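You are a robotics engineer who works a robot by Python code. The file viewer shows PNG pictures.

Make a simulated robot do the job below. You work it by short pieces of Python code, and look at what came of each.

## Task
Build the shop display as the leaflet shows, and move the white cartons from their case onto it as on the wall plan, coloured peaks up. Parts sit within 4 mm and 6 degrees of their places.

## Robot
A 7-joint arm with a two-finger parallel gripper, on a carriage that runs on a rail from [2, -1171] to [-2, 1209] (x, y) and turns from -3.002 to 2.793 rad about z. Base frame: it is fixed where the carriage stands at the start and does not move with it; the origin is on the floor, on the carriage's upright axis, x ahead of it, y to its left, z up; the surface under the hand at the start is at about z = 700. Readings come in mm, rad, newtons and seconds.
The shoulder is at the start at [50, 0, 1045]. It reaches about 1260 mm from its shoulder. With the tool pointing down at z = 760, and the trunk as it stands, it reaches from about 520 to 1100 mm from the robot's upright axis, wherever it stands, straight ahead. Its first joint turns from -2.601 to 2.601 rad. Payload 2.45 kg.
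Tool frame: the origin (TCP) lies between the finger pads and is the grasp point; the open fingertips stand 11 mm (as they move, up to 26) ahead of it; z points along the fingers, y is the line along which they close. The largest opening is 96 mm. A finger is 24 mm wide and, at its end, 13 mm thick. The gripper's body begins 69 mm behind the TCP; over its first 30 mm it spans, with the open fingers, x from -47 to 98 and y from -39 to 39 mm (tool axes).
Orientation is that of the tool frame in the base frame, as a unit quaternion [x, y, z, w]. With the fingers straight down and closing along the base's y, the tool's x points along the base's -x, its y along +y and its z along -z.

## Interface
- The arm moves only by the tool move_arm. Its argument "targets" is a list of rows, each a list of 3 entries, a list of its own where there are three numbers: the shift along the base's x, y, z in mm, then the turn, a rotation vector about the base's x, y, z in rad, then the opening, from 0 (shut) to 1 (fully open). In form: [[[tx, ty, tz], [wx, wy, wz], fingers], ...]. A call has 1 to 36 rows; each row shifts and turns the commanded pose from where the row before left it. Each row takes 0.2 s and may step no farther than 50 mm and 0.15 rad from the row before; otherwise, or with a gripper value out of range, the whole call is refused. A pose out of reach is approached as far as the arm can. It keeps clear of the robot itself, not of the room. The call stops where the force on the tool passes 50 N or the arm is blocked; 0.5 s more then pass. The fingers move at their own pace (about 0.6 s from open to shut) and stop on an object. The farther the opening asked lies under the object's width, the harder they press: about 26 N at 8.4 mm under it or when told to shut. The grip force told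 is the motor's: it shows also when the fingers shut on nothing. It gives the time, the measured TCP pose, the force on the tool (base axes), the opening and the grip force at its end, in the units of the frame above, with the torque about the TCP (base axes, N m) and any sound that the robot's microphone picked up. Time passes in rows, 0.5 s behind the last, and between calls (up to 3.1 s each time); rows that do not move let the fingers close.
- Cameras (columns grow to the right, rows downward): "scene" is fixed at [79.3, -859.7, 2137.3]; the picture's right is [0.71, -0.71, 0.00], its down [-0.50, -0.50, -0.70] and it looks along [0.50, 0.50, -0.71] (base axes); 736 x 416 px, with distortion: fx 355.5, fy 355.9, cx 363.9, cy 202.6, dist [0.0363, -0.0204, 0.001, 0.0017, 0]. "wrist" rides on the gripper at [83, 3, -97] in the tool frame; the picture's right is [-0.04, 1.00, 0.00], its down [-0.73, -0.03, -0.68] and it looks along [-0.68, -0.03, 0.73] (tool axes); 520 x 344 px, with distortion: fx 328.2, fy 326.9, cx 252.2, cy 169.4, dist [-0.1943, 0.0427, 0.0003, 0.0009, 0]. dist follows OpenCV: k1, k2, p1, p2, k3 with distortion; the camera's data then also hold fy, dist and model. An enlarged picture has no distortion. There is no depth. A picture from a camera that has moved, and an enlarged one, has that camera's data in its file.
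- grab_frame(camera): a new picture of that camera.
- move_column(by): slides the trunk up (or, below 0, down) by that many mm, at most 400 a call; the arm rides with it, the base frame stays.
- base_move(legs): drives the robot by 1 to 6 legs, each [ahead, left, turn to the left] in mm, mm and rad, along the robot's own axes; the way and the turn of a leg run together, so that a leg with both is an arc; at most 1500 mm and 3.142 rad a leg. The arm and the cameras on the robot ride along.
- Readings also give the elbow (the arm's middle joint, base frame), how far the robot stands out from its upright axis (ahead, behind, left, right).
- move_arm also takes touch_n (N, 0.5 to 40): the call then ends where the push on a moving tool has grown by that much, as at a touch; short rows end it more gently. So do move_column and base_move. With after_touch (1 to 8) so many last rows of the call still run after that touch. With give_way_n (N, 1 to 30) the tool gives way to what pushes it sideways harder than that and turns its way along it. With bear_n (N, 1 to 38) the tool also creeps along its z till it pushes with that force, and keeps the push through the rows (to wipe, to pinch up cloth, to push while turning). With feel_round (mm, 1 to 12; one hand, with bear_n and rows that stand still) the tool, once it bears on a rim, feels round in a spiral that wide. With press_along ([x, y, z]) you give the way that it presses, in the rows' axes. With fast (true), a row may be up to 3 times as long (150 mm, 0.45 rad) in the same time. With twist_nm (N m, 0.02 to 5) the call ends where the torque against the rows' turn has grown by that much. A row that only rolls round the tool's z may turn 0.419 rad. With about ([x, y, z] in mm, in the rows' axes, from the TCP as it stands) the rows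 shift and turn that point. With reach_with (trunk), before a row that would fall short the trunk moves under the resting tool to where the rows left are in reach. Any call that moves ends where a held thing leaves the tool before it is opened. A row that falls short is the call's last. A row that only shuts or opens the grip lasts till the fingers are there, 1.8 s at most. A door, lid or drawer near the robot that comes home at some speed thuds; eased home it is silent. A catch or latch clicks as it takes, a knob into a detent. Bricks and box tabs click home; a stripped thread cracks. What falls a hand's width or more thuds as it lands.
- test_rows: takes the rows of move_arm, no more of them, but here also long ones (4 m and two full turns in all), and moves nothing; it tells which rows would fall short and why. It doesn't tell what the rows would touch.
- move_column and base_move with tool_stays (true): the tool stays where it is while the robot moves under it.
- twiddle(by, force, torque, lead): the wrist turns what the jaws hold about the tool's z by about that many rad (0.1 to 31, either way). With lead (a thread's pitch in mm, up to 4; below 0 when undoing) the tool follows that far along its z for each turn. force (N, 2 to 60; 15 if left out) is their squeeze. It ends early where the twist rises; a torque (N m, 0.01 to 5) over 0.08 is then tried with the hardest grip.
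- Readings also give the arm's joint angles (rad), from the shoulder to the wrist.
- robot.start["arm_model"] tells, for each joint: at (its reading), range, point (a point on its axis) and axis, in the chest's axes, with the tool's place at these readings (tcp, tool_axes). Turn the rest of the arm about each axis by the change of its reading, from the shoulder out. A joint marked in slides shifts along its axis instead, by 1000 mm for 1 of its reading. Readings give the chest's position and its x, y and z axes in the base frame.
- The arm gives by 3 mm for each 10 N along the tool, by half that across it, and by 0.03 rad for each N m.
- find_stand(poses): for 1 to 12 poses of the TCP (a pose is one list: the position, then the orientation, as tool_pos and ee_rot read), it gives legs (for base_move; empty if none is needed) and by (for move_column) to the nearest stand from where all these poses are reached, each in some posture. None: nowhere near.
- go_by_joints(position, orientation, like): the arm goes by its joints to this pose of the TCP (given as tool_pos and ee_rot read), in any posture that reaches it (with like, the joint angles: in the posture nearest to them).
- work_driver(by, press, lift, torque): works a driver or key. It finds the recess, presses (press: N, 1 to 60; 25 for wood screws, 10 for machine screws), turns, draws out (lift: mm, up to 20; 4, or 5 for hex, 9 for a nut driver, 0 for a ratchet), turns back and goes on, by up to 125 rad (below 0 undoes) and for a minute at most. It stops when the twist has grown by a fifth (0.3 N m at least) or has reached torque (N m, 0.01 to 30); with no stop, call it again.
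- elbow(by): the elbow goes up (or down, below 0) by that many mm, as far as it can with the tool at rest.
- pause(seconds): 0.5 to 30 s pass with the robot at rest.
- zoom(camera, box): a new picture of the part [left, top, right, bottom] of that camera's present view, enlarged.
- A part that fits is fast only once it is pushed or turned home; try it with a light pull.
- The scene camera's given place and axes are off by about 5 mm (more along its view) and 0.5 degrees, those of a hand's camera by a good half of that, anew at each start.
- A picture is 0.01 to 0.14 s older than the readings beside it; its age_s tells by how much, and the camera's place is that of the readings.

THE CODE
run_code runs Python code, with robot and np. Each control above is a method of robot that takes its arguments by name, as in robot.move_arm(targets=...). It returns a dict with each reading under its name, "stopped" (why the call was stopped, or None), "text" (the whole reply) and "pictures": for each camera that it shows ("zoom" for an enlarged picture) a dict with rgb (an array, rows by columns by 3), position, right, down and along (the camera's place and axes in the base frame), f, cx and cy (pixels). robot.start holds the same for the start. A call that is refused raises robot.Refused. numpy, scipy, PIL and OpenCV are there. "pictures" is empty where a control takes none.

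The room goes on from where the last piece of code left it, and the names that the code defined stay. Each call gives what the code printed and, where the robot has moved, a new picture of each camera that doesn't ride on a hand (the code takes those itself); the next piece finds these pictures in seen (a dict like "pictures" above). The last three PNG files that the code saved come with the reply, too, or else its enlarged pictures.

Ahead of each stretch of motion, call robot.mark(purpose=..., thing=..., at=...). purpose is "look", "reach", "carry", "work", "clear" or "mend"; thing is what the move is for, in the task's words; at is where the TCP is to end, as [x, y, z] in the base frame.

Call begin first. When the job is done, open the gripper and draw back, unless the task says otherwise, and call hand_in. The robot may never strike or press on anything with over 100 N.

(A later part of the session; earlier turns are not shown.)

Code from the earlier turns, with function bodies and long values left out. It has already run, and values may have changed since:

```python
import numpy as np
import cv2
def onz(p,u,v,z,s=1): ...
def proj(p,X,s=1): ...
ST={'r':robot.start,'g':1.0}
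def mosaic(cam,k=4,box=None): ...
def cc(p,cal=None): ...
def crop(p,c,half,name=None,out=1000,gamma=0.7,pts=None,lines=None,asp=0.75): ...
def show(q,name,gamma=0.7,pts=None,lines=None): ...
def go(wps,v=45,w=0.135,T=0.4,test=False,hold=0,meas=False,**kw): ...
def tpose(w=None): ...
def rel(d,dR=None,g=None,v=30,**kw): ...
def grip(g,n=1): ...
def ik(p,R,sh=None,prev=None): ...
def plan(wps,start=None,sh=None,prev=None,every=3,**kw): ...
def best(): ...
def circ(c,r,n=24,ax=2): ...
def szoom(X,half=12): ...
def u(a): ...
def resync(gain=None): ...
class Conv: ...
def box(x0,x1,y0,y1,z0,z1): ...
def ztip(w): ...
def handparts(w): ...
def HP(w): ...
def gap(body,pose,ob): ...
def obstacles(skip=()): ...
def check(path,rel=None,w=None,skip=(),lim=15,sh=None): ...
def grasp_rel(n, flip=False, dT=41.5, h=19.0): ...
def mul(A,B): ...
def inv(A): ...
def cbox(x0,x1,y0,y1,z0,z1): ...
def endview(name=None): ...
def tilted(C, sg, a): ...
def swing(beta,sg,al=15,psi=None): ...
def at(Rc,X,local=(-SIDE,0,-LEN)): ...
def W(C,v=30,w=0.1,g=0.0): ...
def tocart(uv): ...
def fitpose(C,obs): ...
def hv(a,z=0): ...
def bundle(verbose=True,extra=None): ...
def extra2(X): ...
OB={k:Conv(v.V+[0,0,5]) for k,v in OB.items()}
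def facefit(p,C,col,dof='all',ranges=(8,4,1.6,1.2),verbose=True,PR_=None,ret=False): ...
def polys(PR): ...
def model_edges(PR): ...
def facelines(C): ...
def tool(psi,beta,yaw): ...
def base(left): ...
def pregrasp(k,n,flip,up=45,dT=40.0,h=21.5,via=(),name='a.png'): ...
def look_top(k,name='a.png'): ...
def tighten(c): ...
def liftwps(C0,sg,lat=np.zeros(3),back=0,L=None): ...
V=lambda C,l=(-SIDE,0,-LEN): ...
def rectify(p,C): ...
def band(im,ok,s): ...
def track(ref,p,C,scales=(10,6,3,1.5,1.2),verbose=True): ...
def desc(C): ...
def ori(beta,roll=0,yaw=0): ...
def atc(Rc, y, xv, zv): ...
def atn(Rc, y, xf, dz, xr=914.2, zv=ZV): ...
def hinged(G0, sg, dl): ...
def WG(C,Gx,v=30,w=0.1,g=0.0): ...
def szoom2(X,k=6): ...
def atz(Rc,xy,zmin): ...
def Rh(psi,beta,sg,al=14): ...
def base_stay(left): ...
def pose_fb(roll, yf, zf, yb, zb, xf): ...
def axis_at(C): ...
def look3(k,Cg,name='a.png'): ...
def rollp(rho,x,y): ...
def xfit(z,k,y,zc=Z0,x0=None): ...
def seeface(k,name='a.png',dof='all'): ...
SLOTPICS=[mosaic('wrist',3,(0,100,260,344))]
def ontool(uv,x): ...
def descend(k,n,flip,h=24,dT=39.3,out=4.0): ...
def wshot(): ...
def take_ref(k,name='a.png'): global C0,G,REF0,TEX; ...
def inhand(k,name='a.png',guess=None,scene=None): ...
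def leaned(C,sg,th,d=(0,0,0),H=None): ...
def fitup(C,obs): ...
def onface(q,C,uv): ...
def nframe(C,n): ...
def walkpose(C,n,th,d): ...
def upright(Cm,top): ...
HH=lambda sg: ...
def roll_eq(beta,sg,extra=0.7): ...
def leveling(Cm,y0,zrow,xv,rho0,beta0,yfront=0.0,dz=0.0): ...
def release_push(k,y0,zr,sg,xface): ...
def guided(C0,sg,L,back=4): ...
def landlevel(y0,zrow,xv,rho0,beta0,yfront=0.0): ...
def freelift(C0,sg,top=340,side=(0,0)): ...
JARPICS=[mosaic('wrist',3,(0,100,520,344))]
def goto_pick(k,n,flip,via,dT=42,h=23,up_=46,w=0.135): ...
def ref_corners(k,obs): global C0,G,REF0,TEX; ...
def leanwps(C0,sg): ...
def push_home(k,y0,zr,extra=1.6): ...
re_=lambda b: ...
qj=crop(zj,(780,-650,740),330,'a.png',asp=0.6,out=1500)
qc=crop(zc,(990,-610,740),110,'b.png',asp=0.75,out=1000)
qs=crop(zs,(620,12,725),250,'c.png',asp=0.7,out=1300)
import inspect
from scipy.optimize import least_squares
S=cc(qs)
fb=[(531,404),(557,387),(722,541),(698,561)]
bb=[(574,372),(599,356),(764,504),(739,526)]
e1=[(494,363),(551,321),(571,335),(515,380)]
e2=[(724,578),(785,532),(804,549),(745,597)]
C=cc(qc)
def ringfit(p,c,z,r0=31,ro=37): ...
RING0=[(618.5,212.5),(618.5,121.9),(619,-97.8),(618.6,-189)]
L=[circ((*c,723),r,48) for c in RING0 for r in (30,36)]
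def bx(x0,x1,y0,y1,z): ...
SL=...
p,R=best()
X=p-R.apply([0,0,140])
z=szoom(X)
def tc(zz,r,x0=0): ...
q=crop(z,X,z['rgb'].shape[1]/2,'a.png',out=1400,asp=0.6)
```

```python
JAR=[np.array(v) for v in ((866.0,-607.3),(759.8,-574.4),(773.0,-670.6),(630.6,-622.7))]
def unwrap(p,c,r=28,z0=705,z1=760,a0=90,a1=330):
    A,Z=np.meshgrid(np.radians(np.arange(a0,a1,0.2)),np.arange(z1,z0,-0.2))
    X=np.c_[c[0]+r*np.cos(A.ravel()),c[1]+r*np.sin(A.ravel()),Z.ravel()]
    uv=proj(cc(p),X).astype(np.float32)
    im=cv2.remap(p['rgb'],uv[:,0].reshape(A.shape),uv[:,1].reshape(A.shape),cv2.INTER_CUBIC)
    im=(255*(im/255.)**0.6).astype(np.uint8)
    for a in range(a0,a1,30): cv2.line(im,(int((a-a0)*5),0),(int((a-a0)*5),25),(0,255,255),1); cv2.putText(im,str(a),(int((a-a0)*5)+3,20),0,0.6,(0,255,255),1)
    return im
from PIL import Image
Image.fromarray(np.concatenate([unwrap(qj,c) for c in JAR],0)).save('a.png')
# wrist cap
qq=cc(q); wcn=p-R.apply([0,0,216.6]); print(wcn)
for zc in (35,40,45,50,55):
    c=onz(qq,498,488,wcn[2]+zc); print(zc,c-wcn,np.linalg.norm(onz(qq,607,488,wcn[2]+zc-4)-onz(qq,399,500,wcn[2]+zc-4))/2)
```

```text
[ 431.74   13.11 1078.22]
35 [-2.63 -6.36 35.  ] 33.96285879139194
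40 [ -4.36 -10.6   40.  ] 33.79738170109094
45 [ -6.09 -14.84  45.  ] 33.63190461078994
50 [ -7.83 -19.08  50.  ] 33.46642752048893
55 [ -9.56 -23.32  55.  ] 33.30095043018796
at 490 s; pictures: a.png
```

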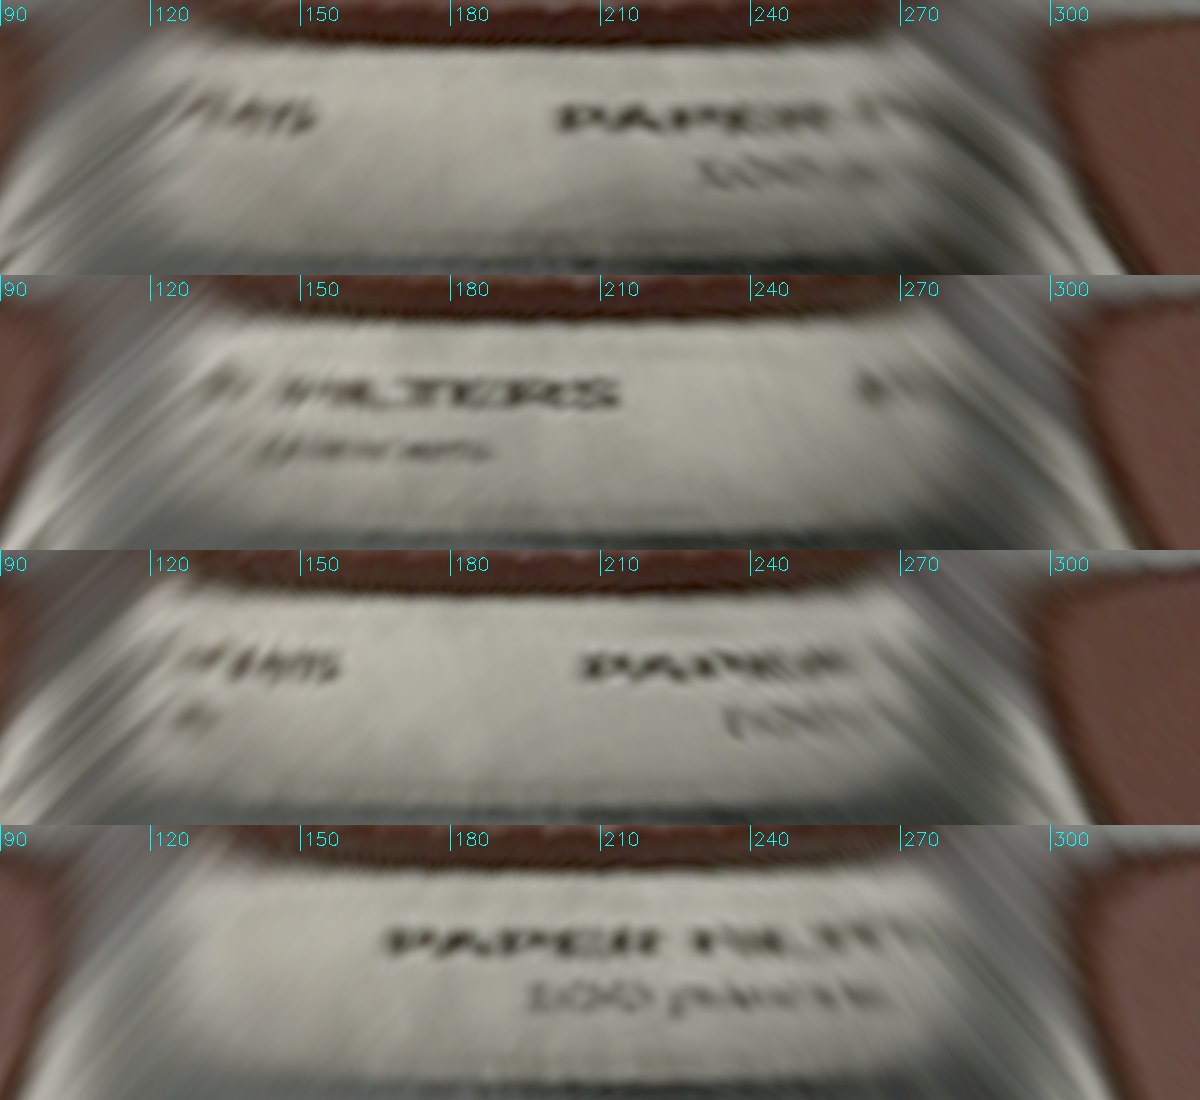

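```python
PSI={0:-93,1:-32,2:-88,3:52}; BETA=12
ZG=745
sh=np.array([50,-100,1207.])
for k in range(4):
    Rk=tool(PSI[k],BETA,0); print(k,np.round(Rk.as_matrix()[:,2],2),np.round(Rk.as_matrix()[:,0],2),ik([*JAR[k],ZG],Rk,sh,np.array([0,0,0,0,-1.2,0])))
for c in RING0: print(ik([*c,755],tool(0,BETA,0),sh,np.array([0,0,0,0,-1.2,0])))
robot.mark(purpose='clear',thing='top carton',at=[570,13,1078])
rel([-78,0,0],v=35)
robot.mark(purpose='reach',thing='first jar',at=[*map(float,JAR[3]),ZG])
base(-815)
```

```text
0 [-0.01 -0.21 -0.98] [ 0.05  0.98 -0.21] [  0.51   1.31 972.64  -0.2   -1.22   1.17]
1 [ 0.18 -0.11 -0.98] [-0.83  0.52 -0.21] [  0.59   1.27 846.53   0.01  -1.06  -0.04]
2 [ 0.01 -0.21 -0.98] [-0.03  0.98 -0.21] [  0.63   1.3  926.97  -0.18  -1.17   0.97]
3 [ 0.13  0.16 -0.98] [-0.6  -0.77 -0.21] [  0.79   1.26 824.51   0.22  -1.3   -1.76]
[ -0.54   1.2  655.24  -0.13  -1.02   0.59]
[ -0.4    1.17 617.19  -0.1   -0.98   0.45]
[ -0.     1.14 576.38  -0.    -0.93   0.  ]
[  0.17   1.15 582.84   0.04  -0.94  -0.19]
t 491.2 read [572.0, 12.4, 1079.2] true [ 571.12   12.44 1078.99] err [-0.2   0.44  0.14] [-2.65 -3.62  0.66]
   F [0.1, -0.1, -1.3] T [0.03, -0.02, 0.0] w 39.9 gf 0.0 q [1.171, 1.405, 0.161, 0.161, 1.646, -1.168, -0.187] stop: None []
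[  -1.8  -110.      0.01] [1.4, -110.3, 1208.0] [572.2, -816.9, 1079.1] [ 570.94 -815.39 1077.48] [ 576.82 -808.09 1078.85] None 495.5
at 495 s; pictures: scene
```

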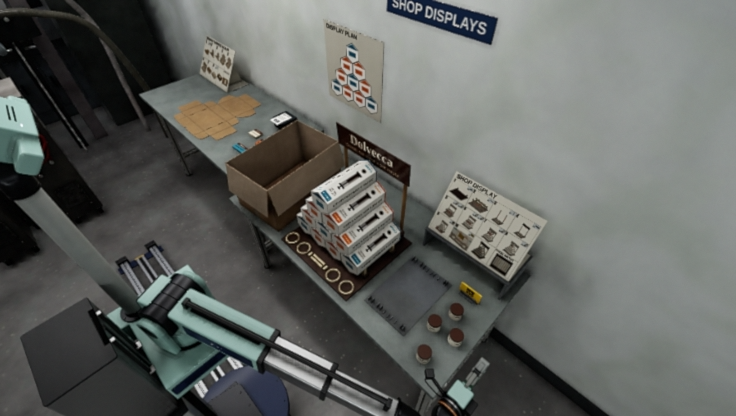

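```python
resync(1.0)
z=robot.zoom(camera='scene',box=[425,205,548,285])['pictures']['zoom']
Image.fromarray(cv2.resize(z['rgb'],None,fx=1.8,fy=1.8,interpolation=cv2.INTER_CUBIC)).save('a.png')
for k in range(4): OB['jar%d'%k]=Conv([np.r_[JAR[k]+29*u(a)[:2],zz] for a in range(0,360,30) for zz in (705,758)])
OB['card']=Conv(box(980,986,-650,-549,705,767))
k=3; Rk=tool(PSI[k],BETA,0); G=np.r_[JAR[k],ZG]; pre=G-75*Rk.as_matrix()[:,2]
wps=[(pre,Rk,0.80,45,0.145)]
Q=plan(wps,every=2); check(ST['path']); t=go(wps,test=True)
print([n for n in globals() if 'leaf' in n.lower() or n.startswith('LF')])
```

```text
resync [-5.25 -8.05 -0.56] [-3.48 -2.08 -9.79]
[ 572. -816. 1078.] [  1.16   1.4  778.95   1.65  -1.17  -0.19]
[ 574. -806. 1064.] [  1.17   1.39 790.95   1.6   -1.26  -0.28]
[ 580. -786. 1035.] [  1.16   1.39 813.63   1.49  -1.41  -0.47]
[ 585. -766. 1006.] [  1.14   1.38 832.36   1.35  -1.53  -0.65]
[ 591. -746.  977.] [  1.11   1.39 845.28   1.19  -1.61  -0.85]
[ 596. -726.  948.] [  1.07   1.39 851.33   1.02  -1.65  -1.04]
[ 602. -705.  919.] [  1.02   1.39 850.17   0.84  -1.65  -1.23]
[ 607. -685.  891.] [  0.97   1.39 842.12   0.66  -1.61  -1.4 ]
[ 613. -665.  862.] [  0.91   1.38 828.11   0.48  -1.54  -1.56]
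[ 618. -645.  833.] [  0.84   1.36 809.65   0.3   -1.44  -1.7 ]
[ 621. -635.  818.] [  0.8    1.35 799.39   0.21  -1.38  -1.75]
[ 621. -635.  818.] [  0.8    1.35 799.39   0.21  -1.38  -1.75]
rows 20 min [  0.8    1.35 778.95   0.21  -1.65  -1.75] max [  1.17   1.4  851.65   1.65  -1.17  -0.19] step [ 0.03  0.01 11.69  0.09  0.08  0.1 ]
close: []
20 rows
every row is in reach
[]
at 495 s; pictures: scene, a.png
```

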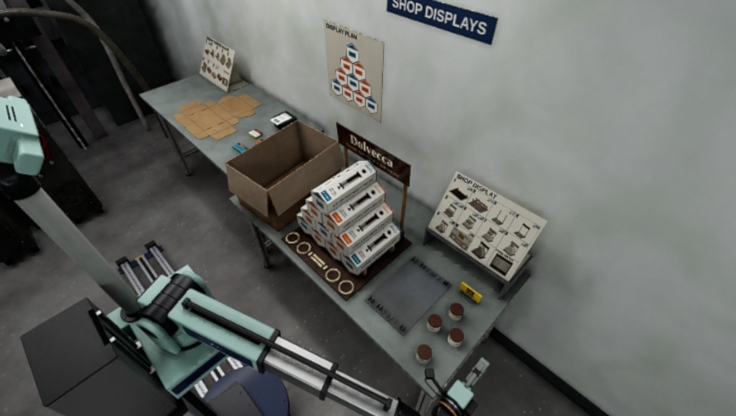

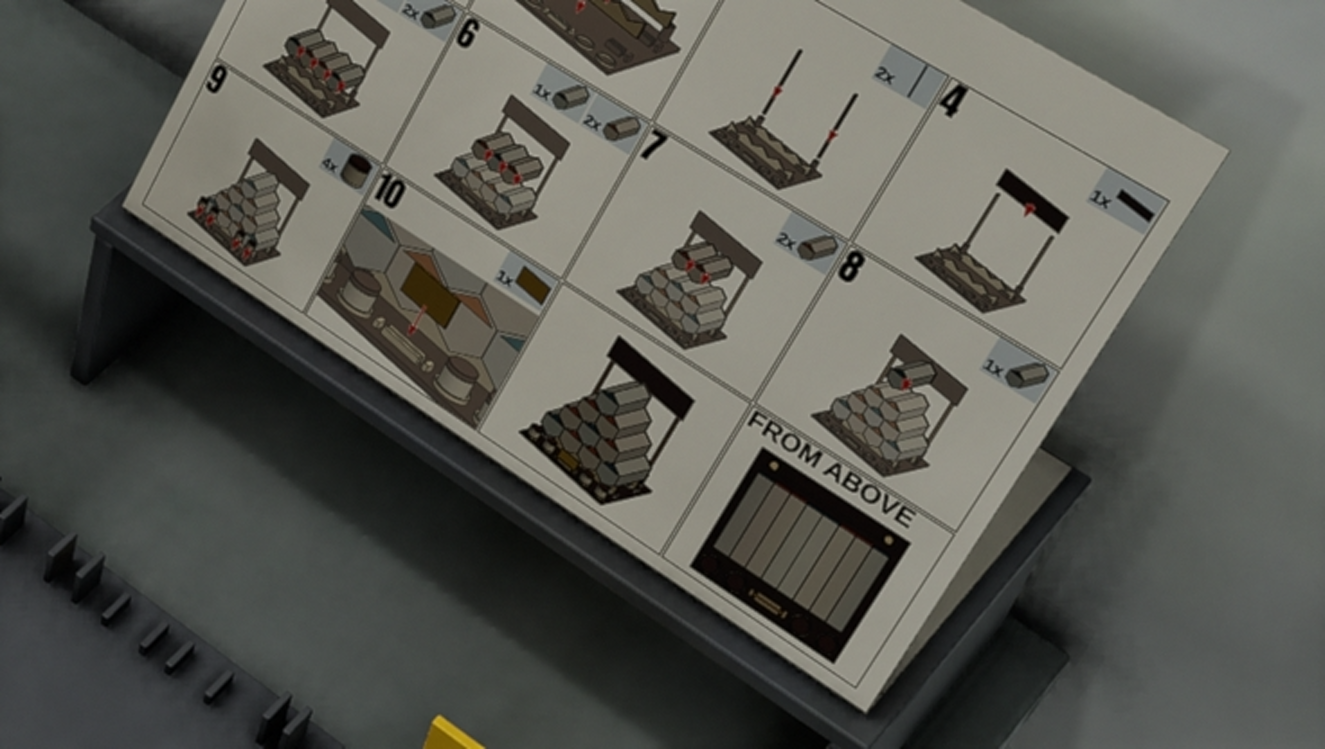

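```python
robot.mark(purpose='reach',thing='first jar',at=[*map(float,JAR[3]),ZG])
go(wps)
m=mosaic('wrist',3)
L=[circ((*JAR[j],zz),28,48) for j in range(4) for zz in (705,758)]
show(m,'a.png',0.7,None,[circ((*JAR[3],zz),28,48) for zz in (705,758)])
```

```text
t 500.2 read [621.1, -632.6, 823.0] true [ 618.81 -631.6   823.38] err [-2.19  3.39  5.02] [-1.05 -3.51  3.95]
   F [-0.6, -0.7, -0.9] T [-0.03, 0.01, 0.01] w 76.8 gf 0.0 q [0.81, 1.353, 0.169, 0.169, 0.213, -1.384, -1.756] stop: None []
at 500 s; pictures: scene, a.png
```

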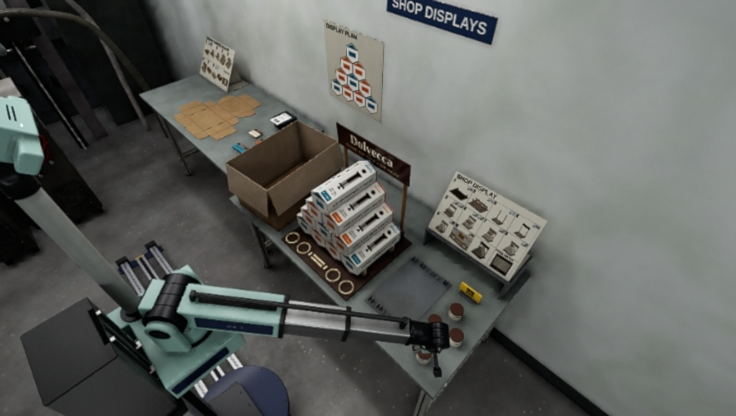

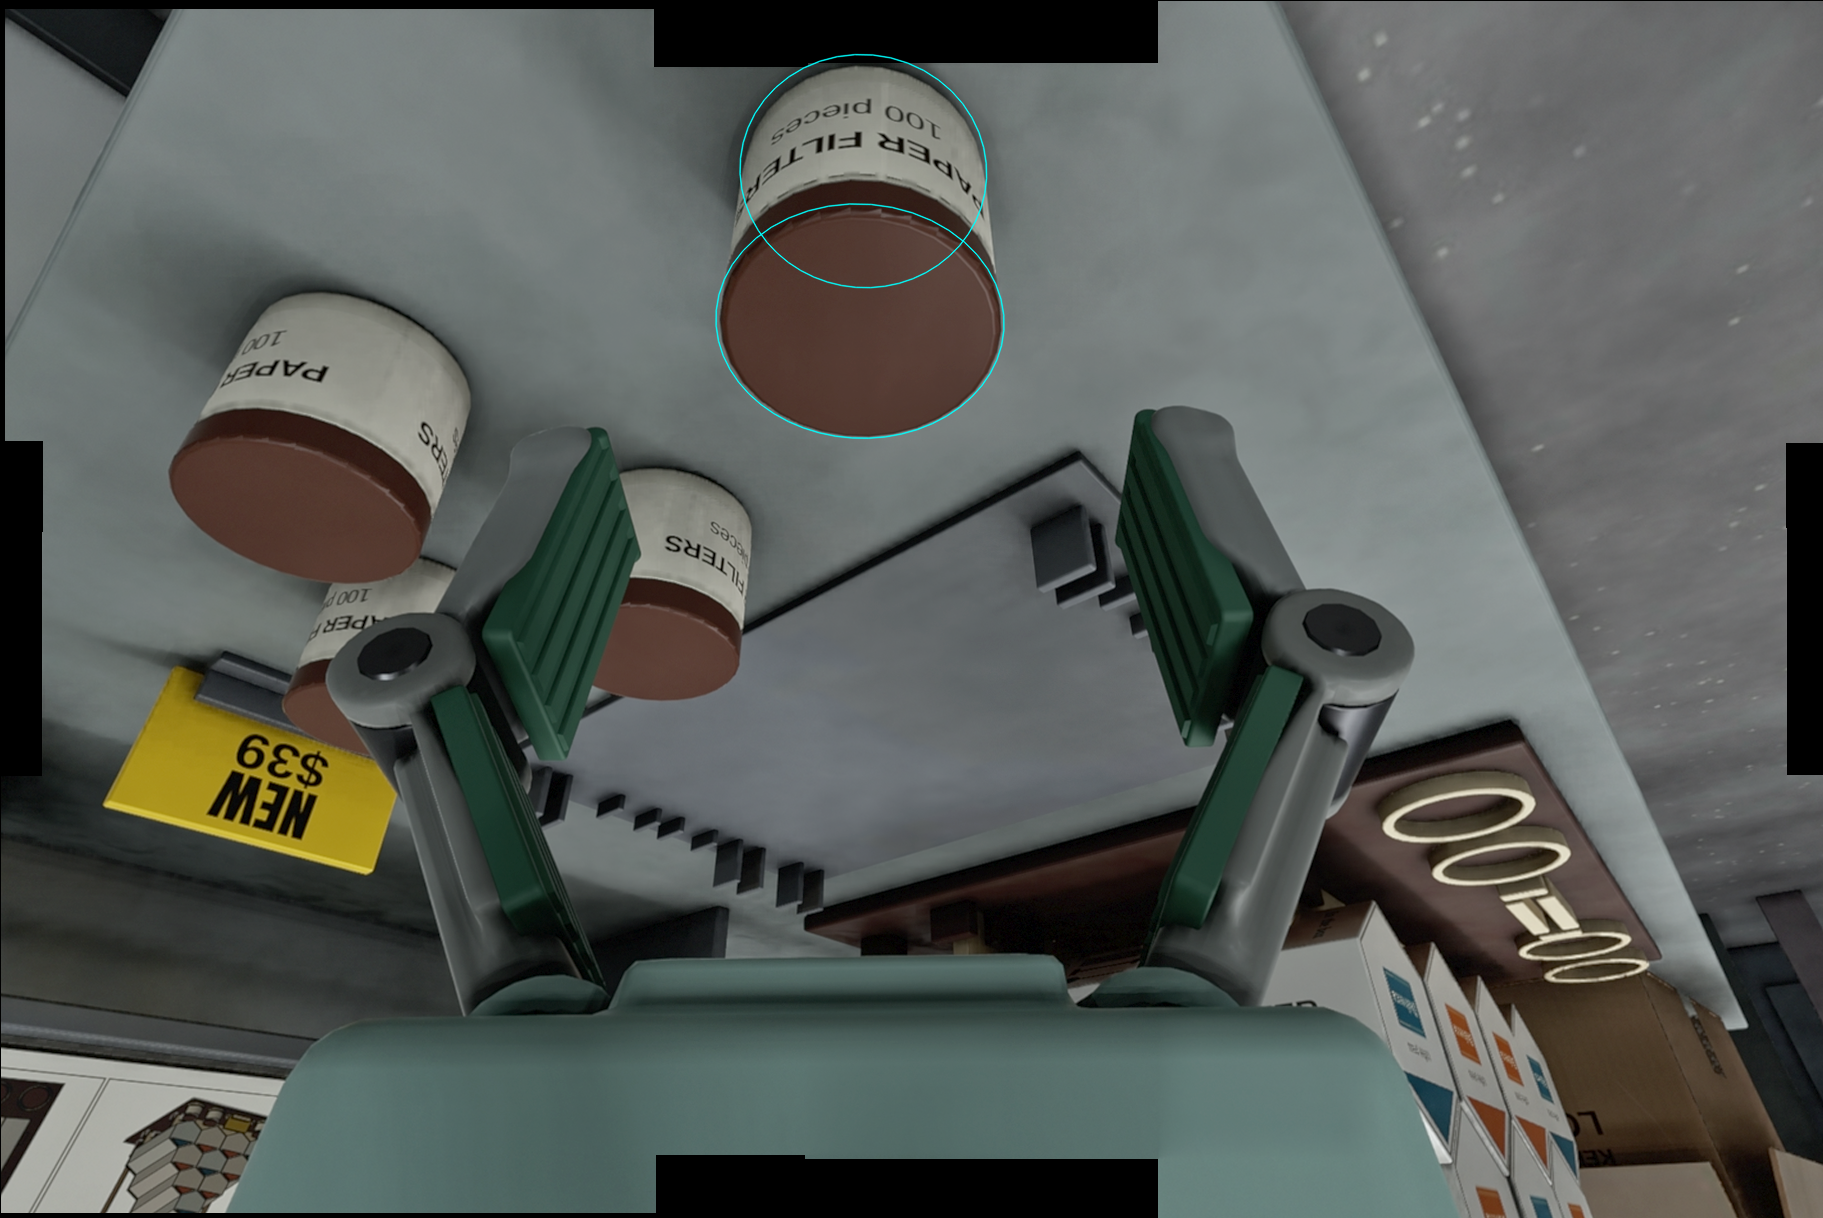

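```python
JARPICS.append(m)
resync(0.9)
go([(G,Rk,0.80,25)])
m=mosaic('wrist',3)
show(m,'a.png',0.7,None,[circ((*JAR[3],zz),27.7,48) for zz in (705,758)])
p,R=best(); print('jar in tool',R.inv().apply(G-p))
```

```text
resync [-1.04  2.89  4.83] [-0.42 -4.08  3.11]
t 501.9 read [631.2, -624.5, 747.4] true [ 631.76 -622.78  745.53] err [ 1.16 -0.08  0.53] [-0.49 -3.44  0.71]
   F [-0.3, 0.0, -0.1] T [-0.01, 0.01, 0.03] w 76.8 gf 0.0 q [0.792, 1.26, 0.18, 0.18, 0.22, -1.29, -1.758] stop: None []
jar in tool [0.07 0.85 0.98]
at 502 s; pictures: scene, a.png
```

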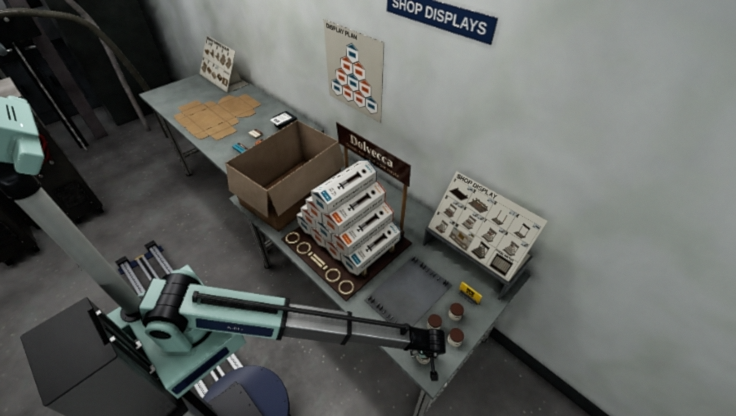

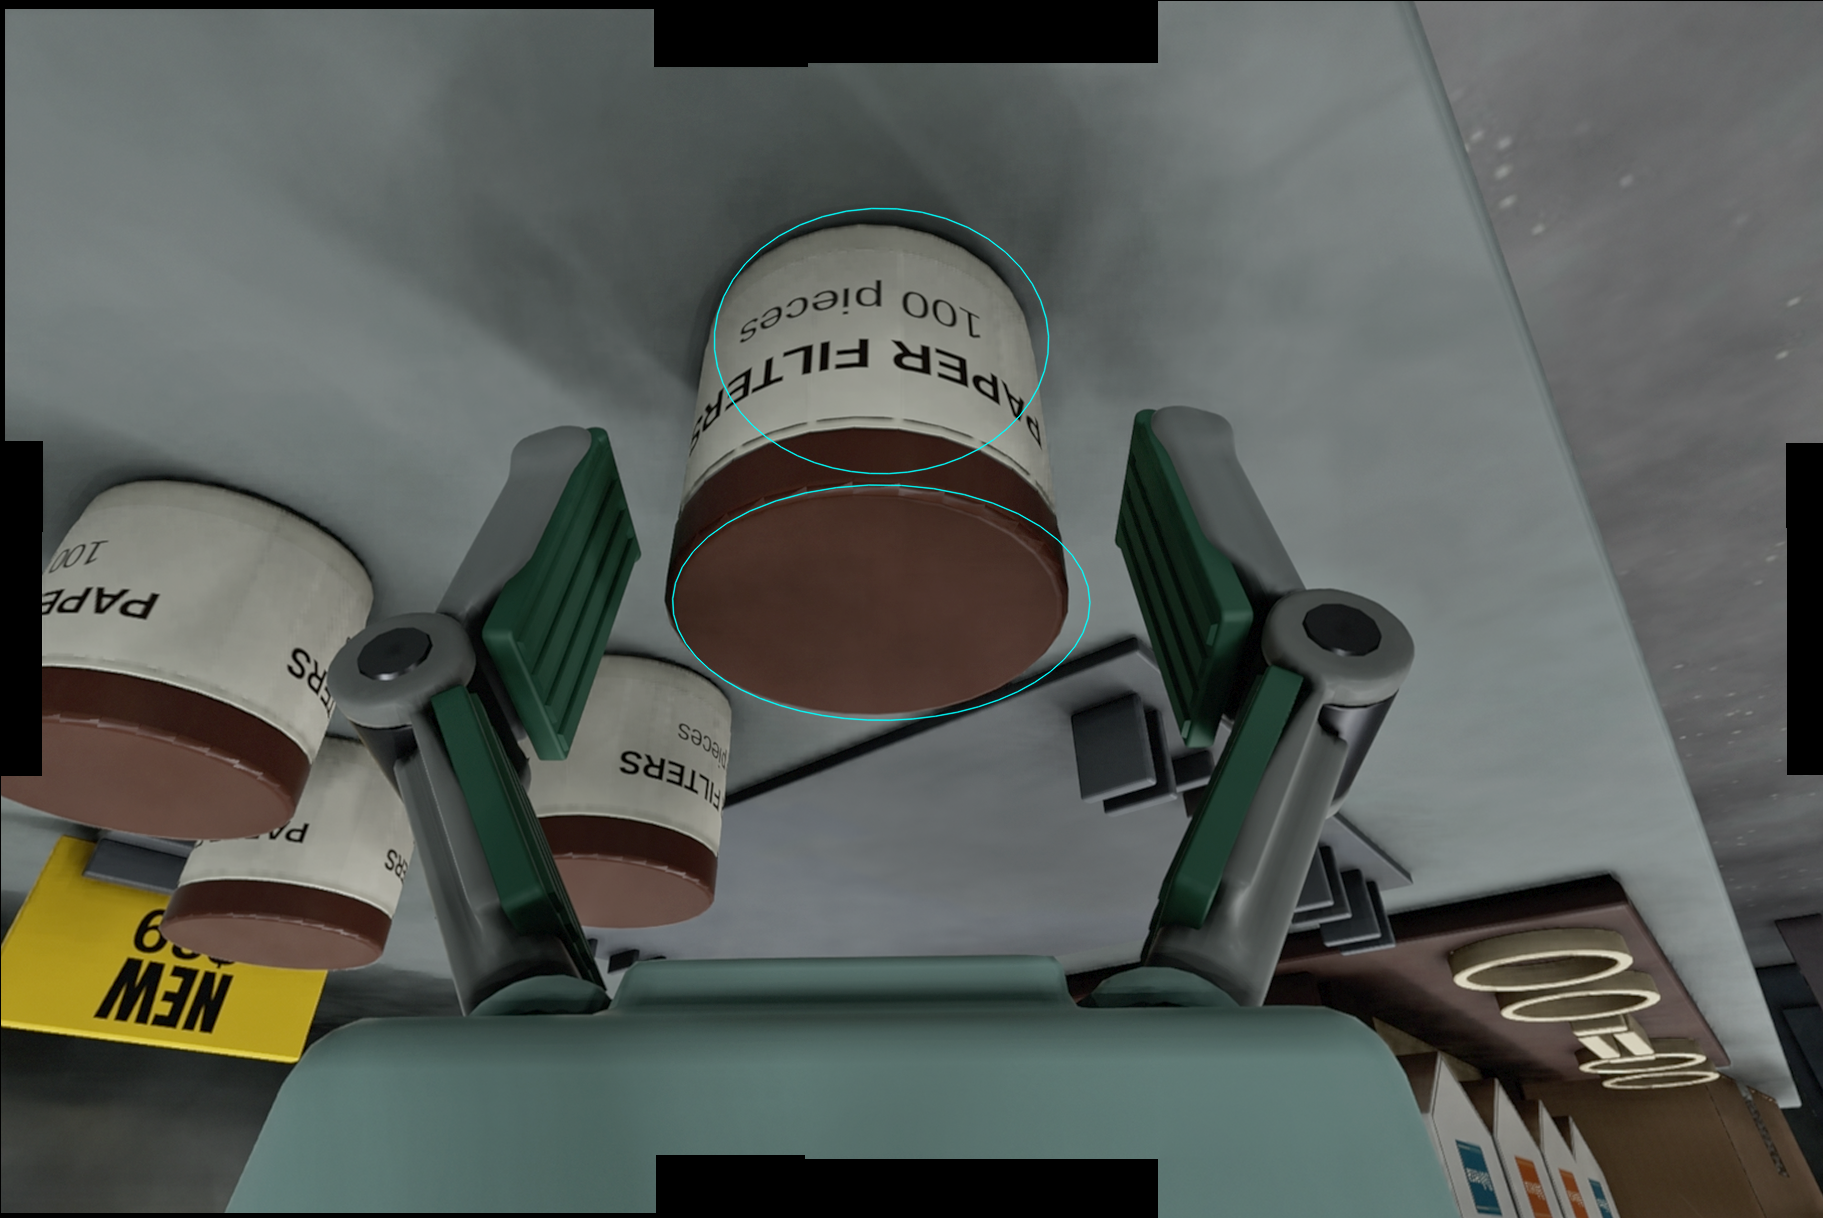

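```python
JARPICS.append(m)
grip(0)
m=mosaic('wrist',3); Tg=tpose()
show(m,'a.png',0.7,None,[circ((*JAR[3],zz),27.0,48) for zz in (705,758)])
```

```text
t 503.0 read [631.0, -624.4, 747.5] true [ 630.69 -623.97  746.03] err [ 0.09 -1.27  1.03] [ 3.49 -0.01  0.81]
   F [0.4, -0.2, 1.6] T [-0.03, -0.02, 0.01] w 55.1 gf 25.9 q [0.792, 1.26, 0.18, 0.18, 0.22, -1.295, -1.758] stop: None []
at 503 s; pictures: scene, a.png
```

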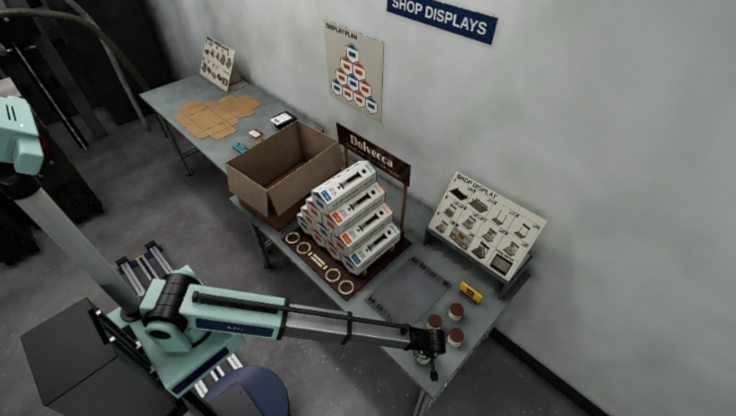

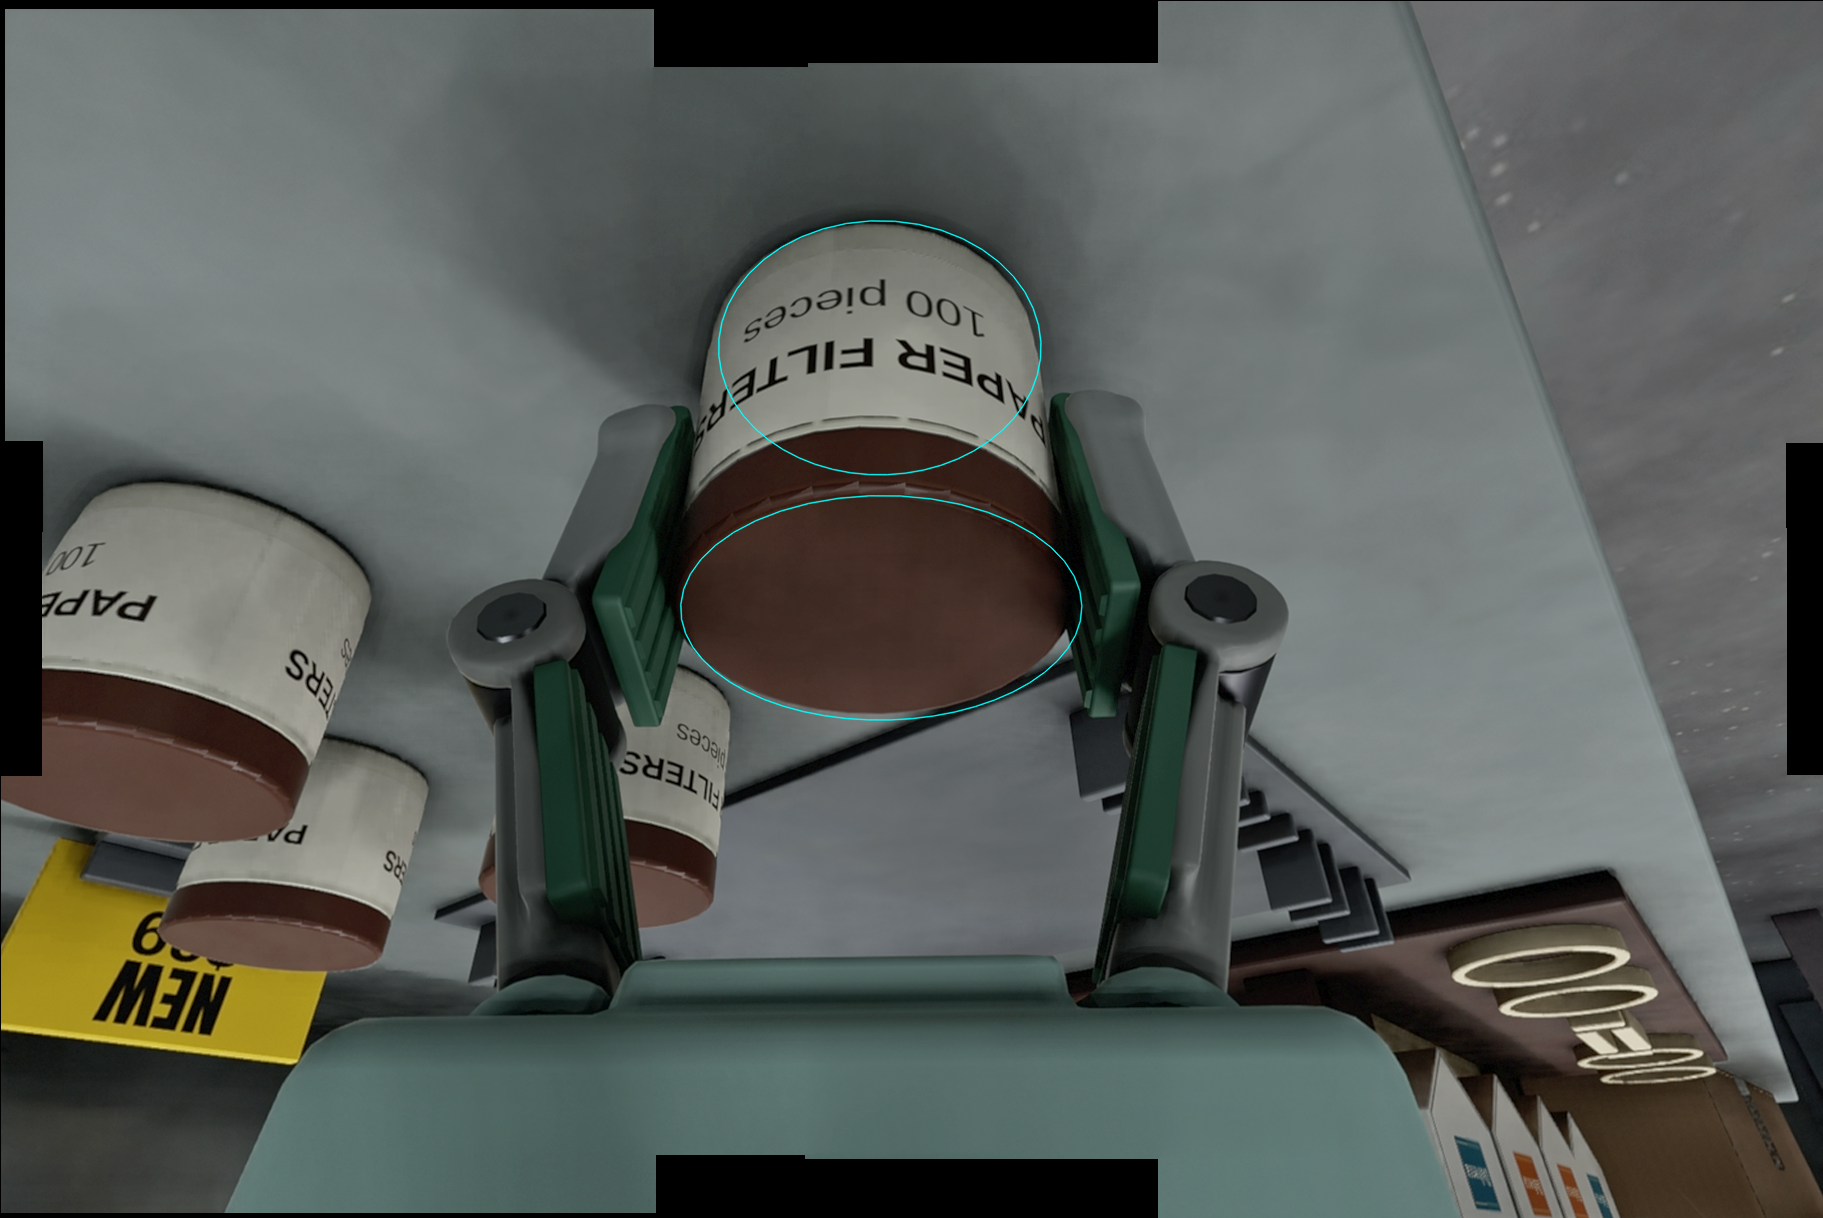

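```python
RING=[np.array(v) for v in ((618.1,212.2),(618.2,122.0),(618.4,-98.8),(618.5,-189.1))]
OB.pop('jar3',None)
RP=tool(0,BETA,0)
def carrypath(i,zh=774):
    p,R=ST['cmd']; c=RING[i]
    return [(p+[0,0,70],R,0,30),(np.r_[600,-330,835],RP,0,45),(np.r_[604,c[1]-45,825],RP,0,45),(np.r_[c,zh+22],RP,0,35),(np.r_[c,zh],RP,0,15)]
wps=carrypath(0)
Q=plan(wps,every=4); check(ST['path'],w=55,lim=40)
print({k:(np.round(v.V.min(0)),np.round(v.V.max(0))) for k,v in OB.items() if hasattr(v,'V')}); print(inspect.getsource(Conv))
```

```text
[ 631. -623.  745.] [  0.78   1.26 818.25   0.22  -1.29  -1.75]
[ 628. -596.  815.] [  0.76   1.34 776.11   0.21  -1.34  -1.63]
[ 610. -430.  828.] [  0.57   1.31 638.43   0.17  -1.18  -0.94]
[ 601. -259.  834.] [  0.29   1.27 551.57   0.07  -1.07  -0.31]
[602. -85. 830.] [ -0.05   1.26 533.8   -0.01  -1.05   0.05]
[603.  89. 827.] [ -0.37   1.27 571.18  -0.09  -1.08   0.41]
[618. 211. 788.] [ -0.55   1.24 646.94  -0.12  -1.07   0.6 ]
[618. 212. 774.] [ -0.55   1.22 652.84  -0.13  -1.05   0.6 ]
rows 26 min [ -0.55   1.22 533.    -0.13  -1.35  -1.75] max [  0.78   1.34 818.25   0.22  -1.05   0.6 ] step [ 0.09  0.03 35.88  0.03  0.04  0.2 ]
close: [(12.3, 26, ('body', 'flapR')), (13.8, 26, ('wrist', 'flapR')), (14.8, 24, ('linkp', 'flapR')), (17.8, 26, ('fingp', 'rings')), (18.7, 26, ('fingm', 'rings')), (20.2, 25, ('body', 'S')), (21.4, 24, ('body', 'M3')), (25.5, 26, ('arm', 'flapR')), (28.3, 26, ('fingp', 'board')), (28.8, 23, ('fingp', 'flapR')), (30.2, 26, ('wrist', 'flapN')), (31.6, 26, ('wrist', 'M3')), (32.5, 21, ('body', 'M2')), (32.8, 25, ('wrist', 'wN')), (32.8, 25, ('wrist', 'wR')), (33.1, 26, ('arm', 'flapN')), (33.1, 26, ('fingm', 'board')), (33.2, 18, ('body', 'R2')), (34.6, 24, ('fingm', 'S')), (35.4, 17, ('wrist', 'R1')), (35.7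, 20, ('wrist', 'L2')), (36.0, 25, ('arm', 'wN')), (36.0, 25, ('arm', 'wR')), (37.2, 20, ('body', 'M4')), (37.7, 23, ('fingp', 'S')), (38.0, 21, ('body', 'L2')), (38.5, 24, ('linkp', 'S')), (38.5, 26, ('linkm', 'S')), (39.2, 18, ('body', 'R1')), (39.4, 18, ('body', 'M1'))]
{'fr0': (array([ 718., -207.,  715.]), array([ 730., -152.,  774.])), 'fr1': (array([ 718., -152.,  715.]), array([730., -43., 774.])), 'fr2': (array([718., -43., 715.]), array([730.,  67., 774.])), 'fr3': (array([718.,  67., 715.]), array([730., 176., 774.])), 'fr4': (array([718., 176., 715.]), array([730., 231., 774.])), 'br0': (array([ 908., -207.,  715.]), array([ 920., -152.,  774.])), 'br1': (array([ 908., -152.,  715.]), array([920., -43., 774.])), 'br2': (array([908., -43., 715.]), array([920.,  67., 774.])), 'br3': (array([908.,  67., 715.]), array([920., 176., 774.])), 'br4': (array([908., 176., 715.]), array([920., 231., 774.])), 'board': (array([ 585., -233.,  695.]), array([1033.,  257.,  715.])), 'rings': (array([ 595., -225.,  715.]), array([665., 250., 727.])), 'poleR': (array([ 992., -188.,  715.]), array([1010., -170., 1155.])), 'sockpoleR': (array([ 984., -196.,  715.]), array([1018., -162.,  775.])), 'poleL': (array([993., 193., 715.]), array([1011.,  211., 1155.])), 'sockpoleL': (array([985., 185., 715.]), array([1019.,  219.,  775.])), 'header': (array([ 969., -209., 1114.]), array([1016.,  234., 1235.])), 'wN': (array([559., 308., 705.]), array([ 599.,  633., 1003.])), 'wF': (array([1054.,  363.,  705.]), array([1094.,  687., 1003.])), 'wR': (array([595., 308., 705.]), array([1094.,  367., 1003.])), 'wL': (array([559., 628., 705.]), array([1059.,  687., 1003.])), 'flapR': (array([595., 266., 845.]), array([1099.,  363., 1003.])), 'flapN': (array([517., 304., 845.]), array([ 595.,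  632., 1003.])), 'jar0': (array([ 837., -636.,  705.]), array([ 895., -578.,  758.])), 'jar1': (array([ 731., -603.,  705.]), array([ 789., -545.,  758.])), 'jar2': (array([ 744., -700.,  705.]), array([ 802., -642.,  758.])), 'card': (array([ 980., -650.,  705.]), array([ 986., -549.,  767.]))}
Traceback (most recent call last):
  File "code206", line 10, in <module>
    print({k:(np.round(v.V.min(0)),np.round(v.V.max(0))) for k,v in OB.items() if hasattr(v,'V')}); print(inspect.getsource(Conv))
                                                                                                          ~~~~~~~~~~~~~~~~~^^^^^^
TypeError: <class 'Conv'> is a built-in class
at 503 s; pictures: none, as the robot has not moved
```

```python
robot.mark(purpose='carry',thing='first jar',at=[*map(float,RING[0]),755])
go(wps)
m=mosaic('wrist',3)
def jarlines(c,zb): return [circ((*c,zb),27.5,48),circ((*c,zb+53),27.5,48)]
def ringlines(c,z=726): return [circ((*c,z),29.2,48),circ((*c,z),33.8,48)]
p,R=tpose()
show(m,'a.png',0.7,None,ringlines(RING[0])+jarlines(p[:2],p[2]-41))
X=np.r_[RING[0],735]; z=szoom(X); crop(z,X,70,'b.png',lines=ringlines(RING[0],723)); crop(z,X,70,'c.png');
```

```text
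t 508.6 read [618.4, 209.4, 774.3] true [617.85 210.32 773.09] err [-0.25 -1.88 -0.91] [3.29 2.57 0.65]
   F [0.2, 0.6, -0.4] T [0.01, -0.02, -0.01] w 55.1 gf 25.1 q [-0.539, 1.223, 0.096, 0.096, -0.12, -1.047, 0.597] stop: None []
at 509 s; pictures: scene, a.png, b.png, c.png
```

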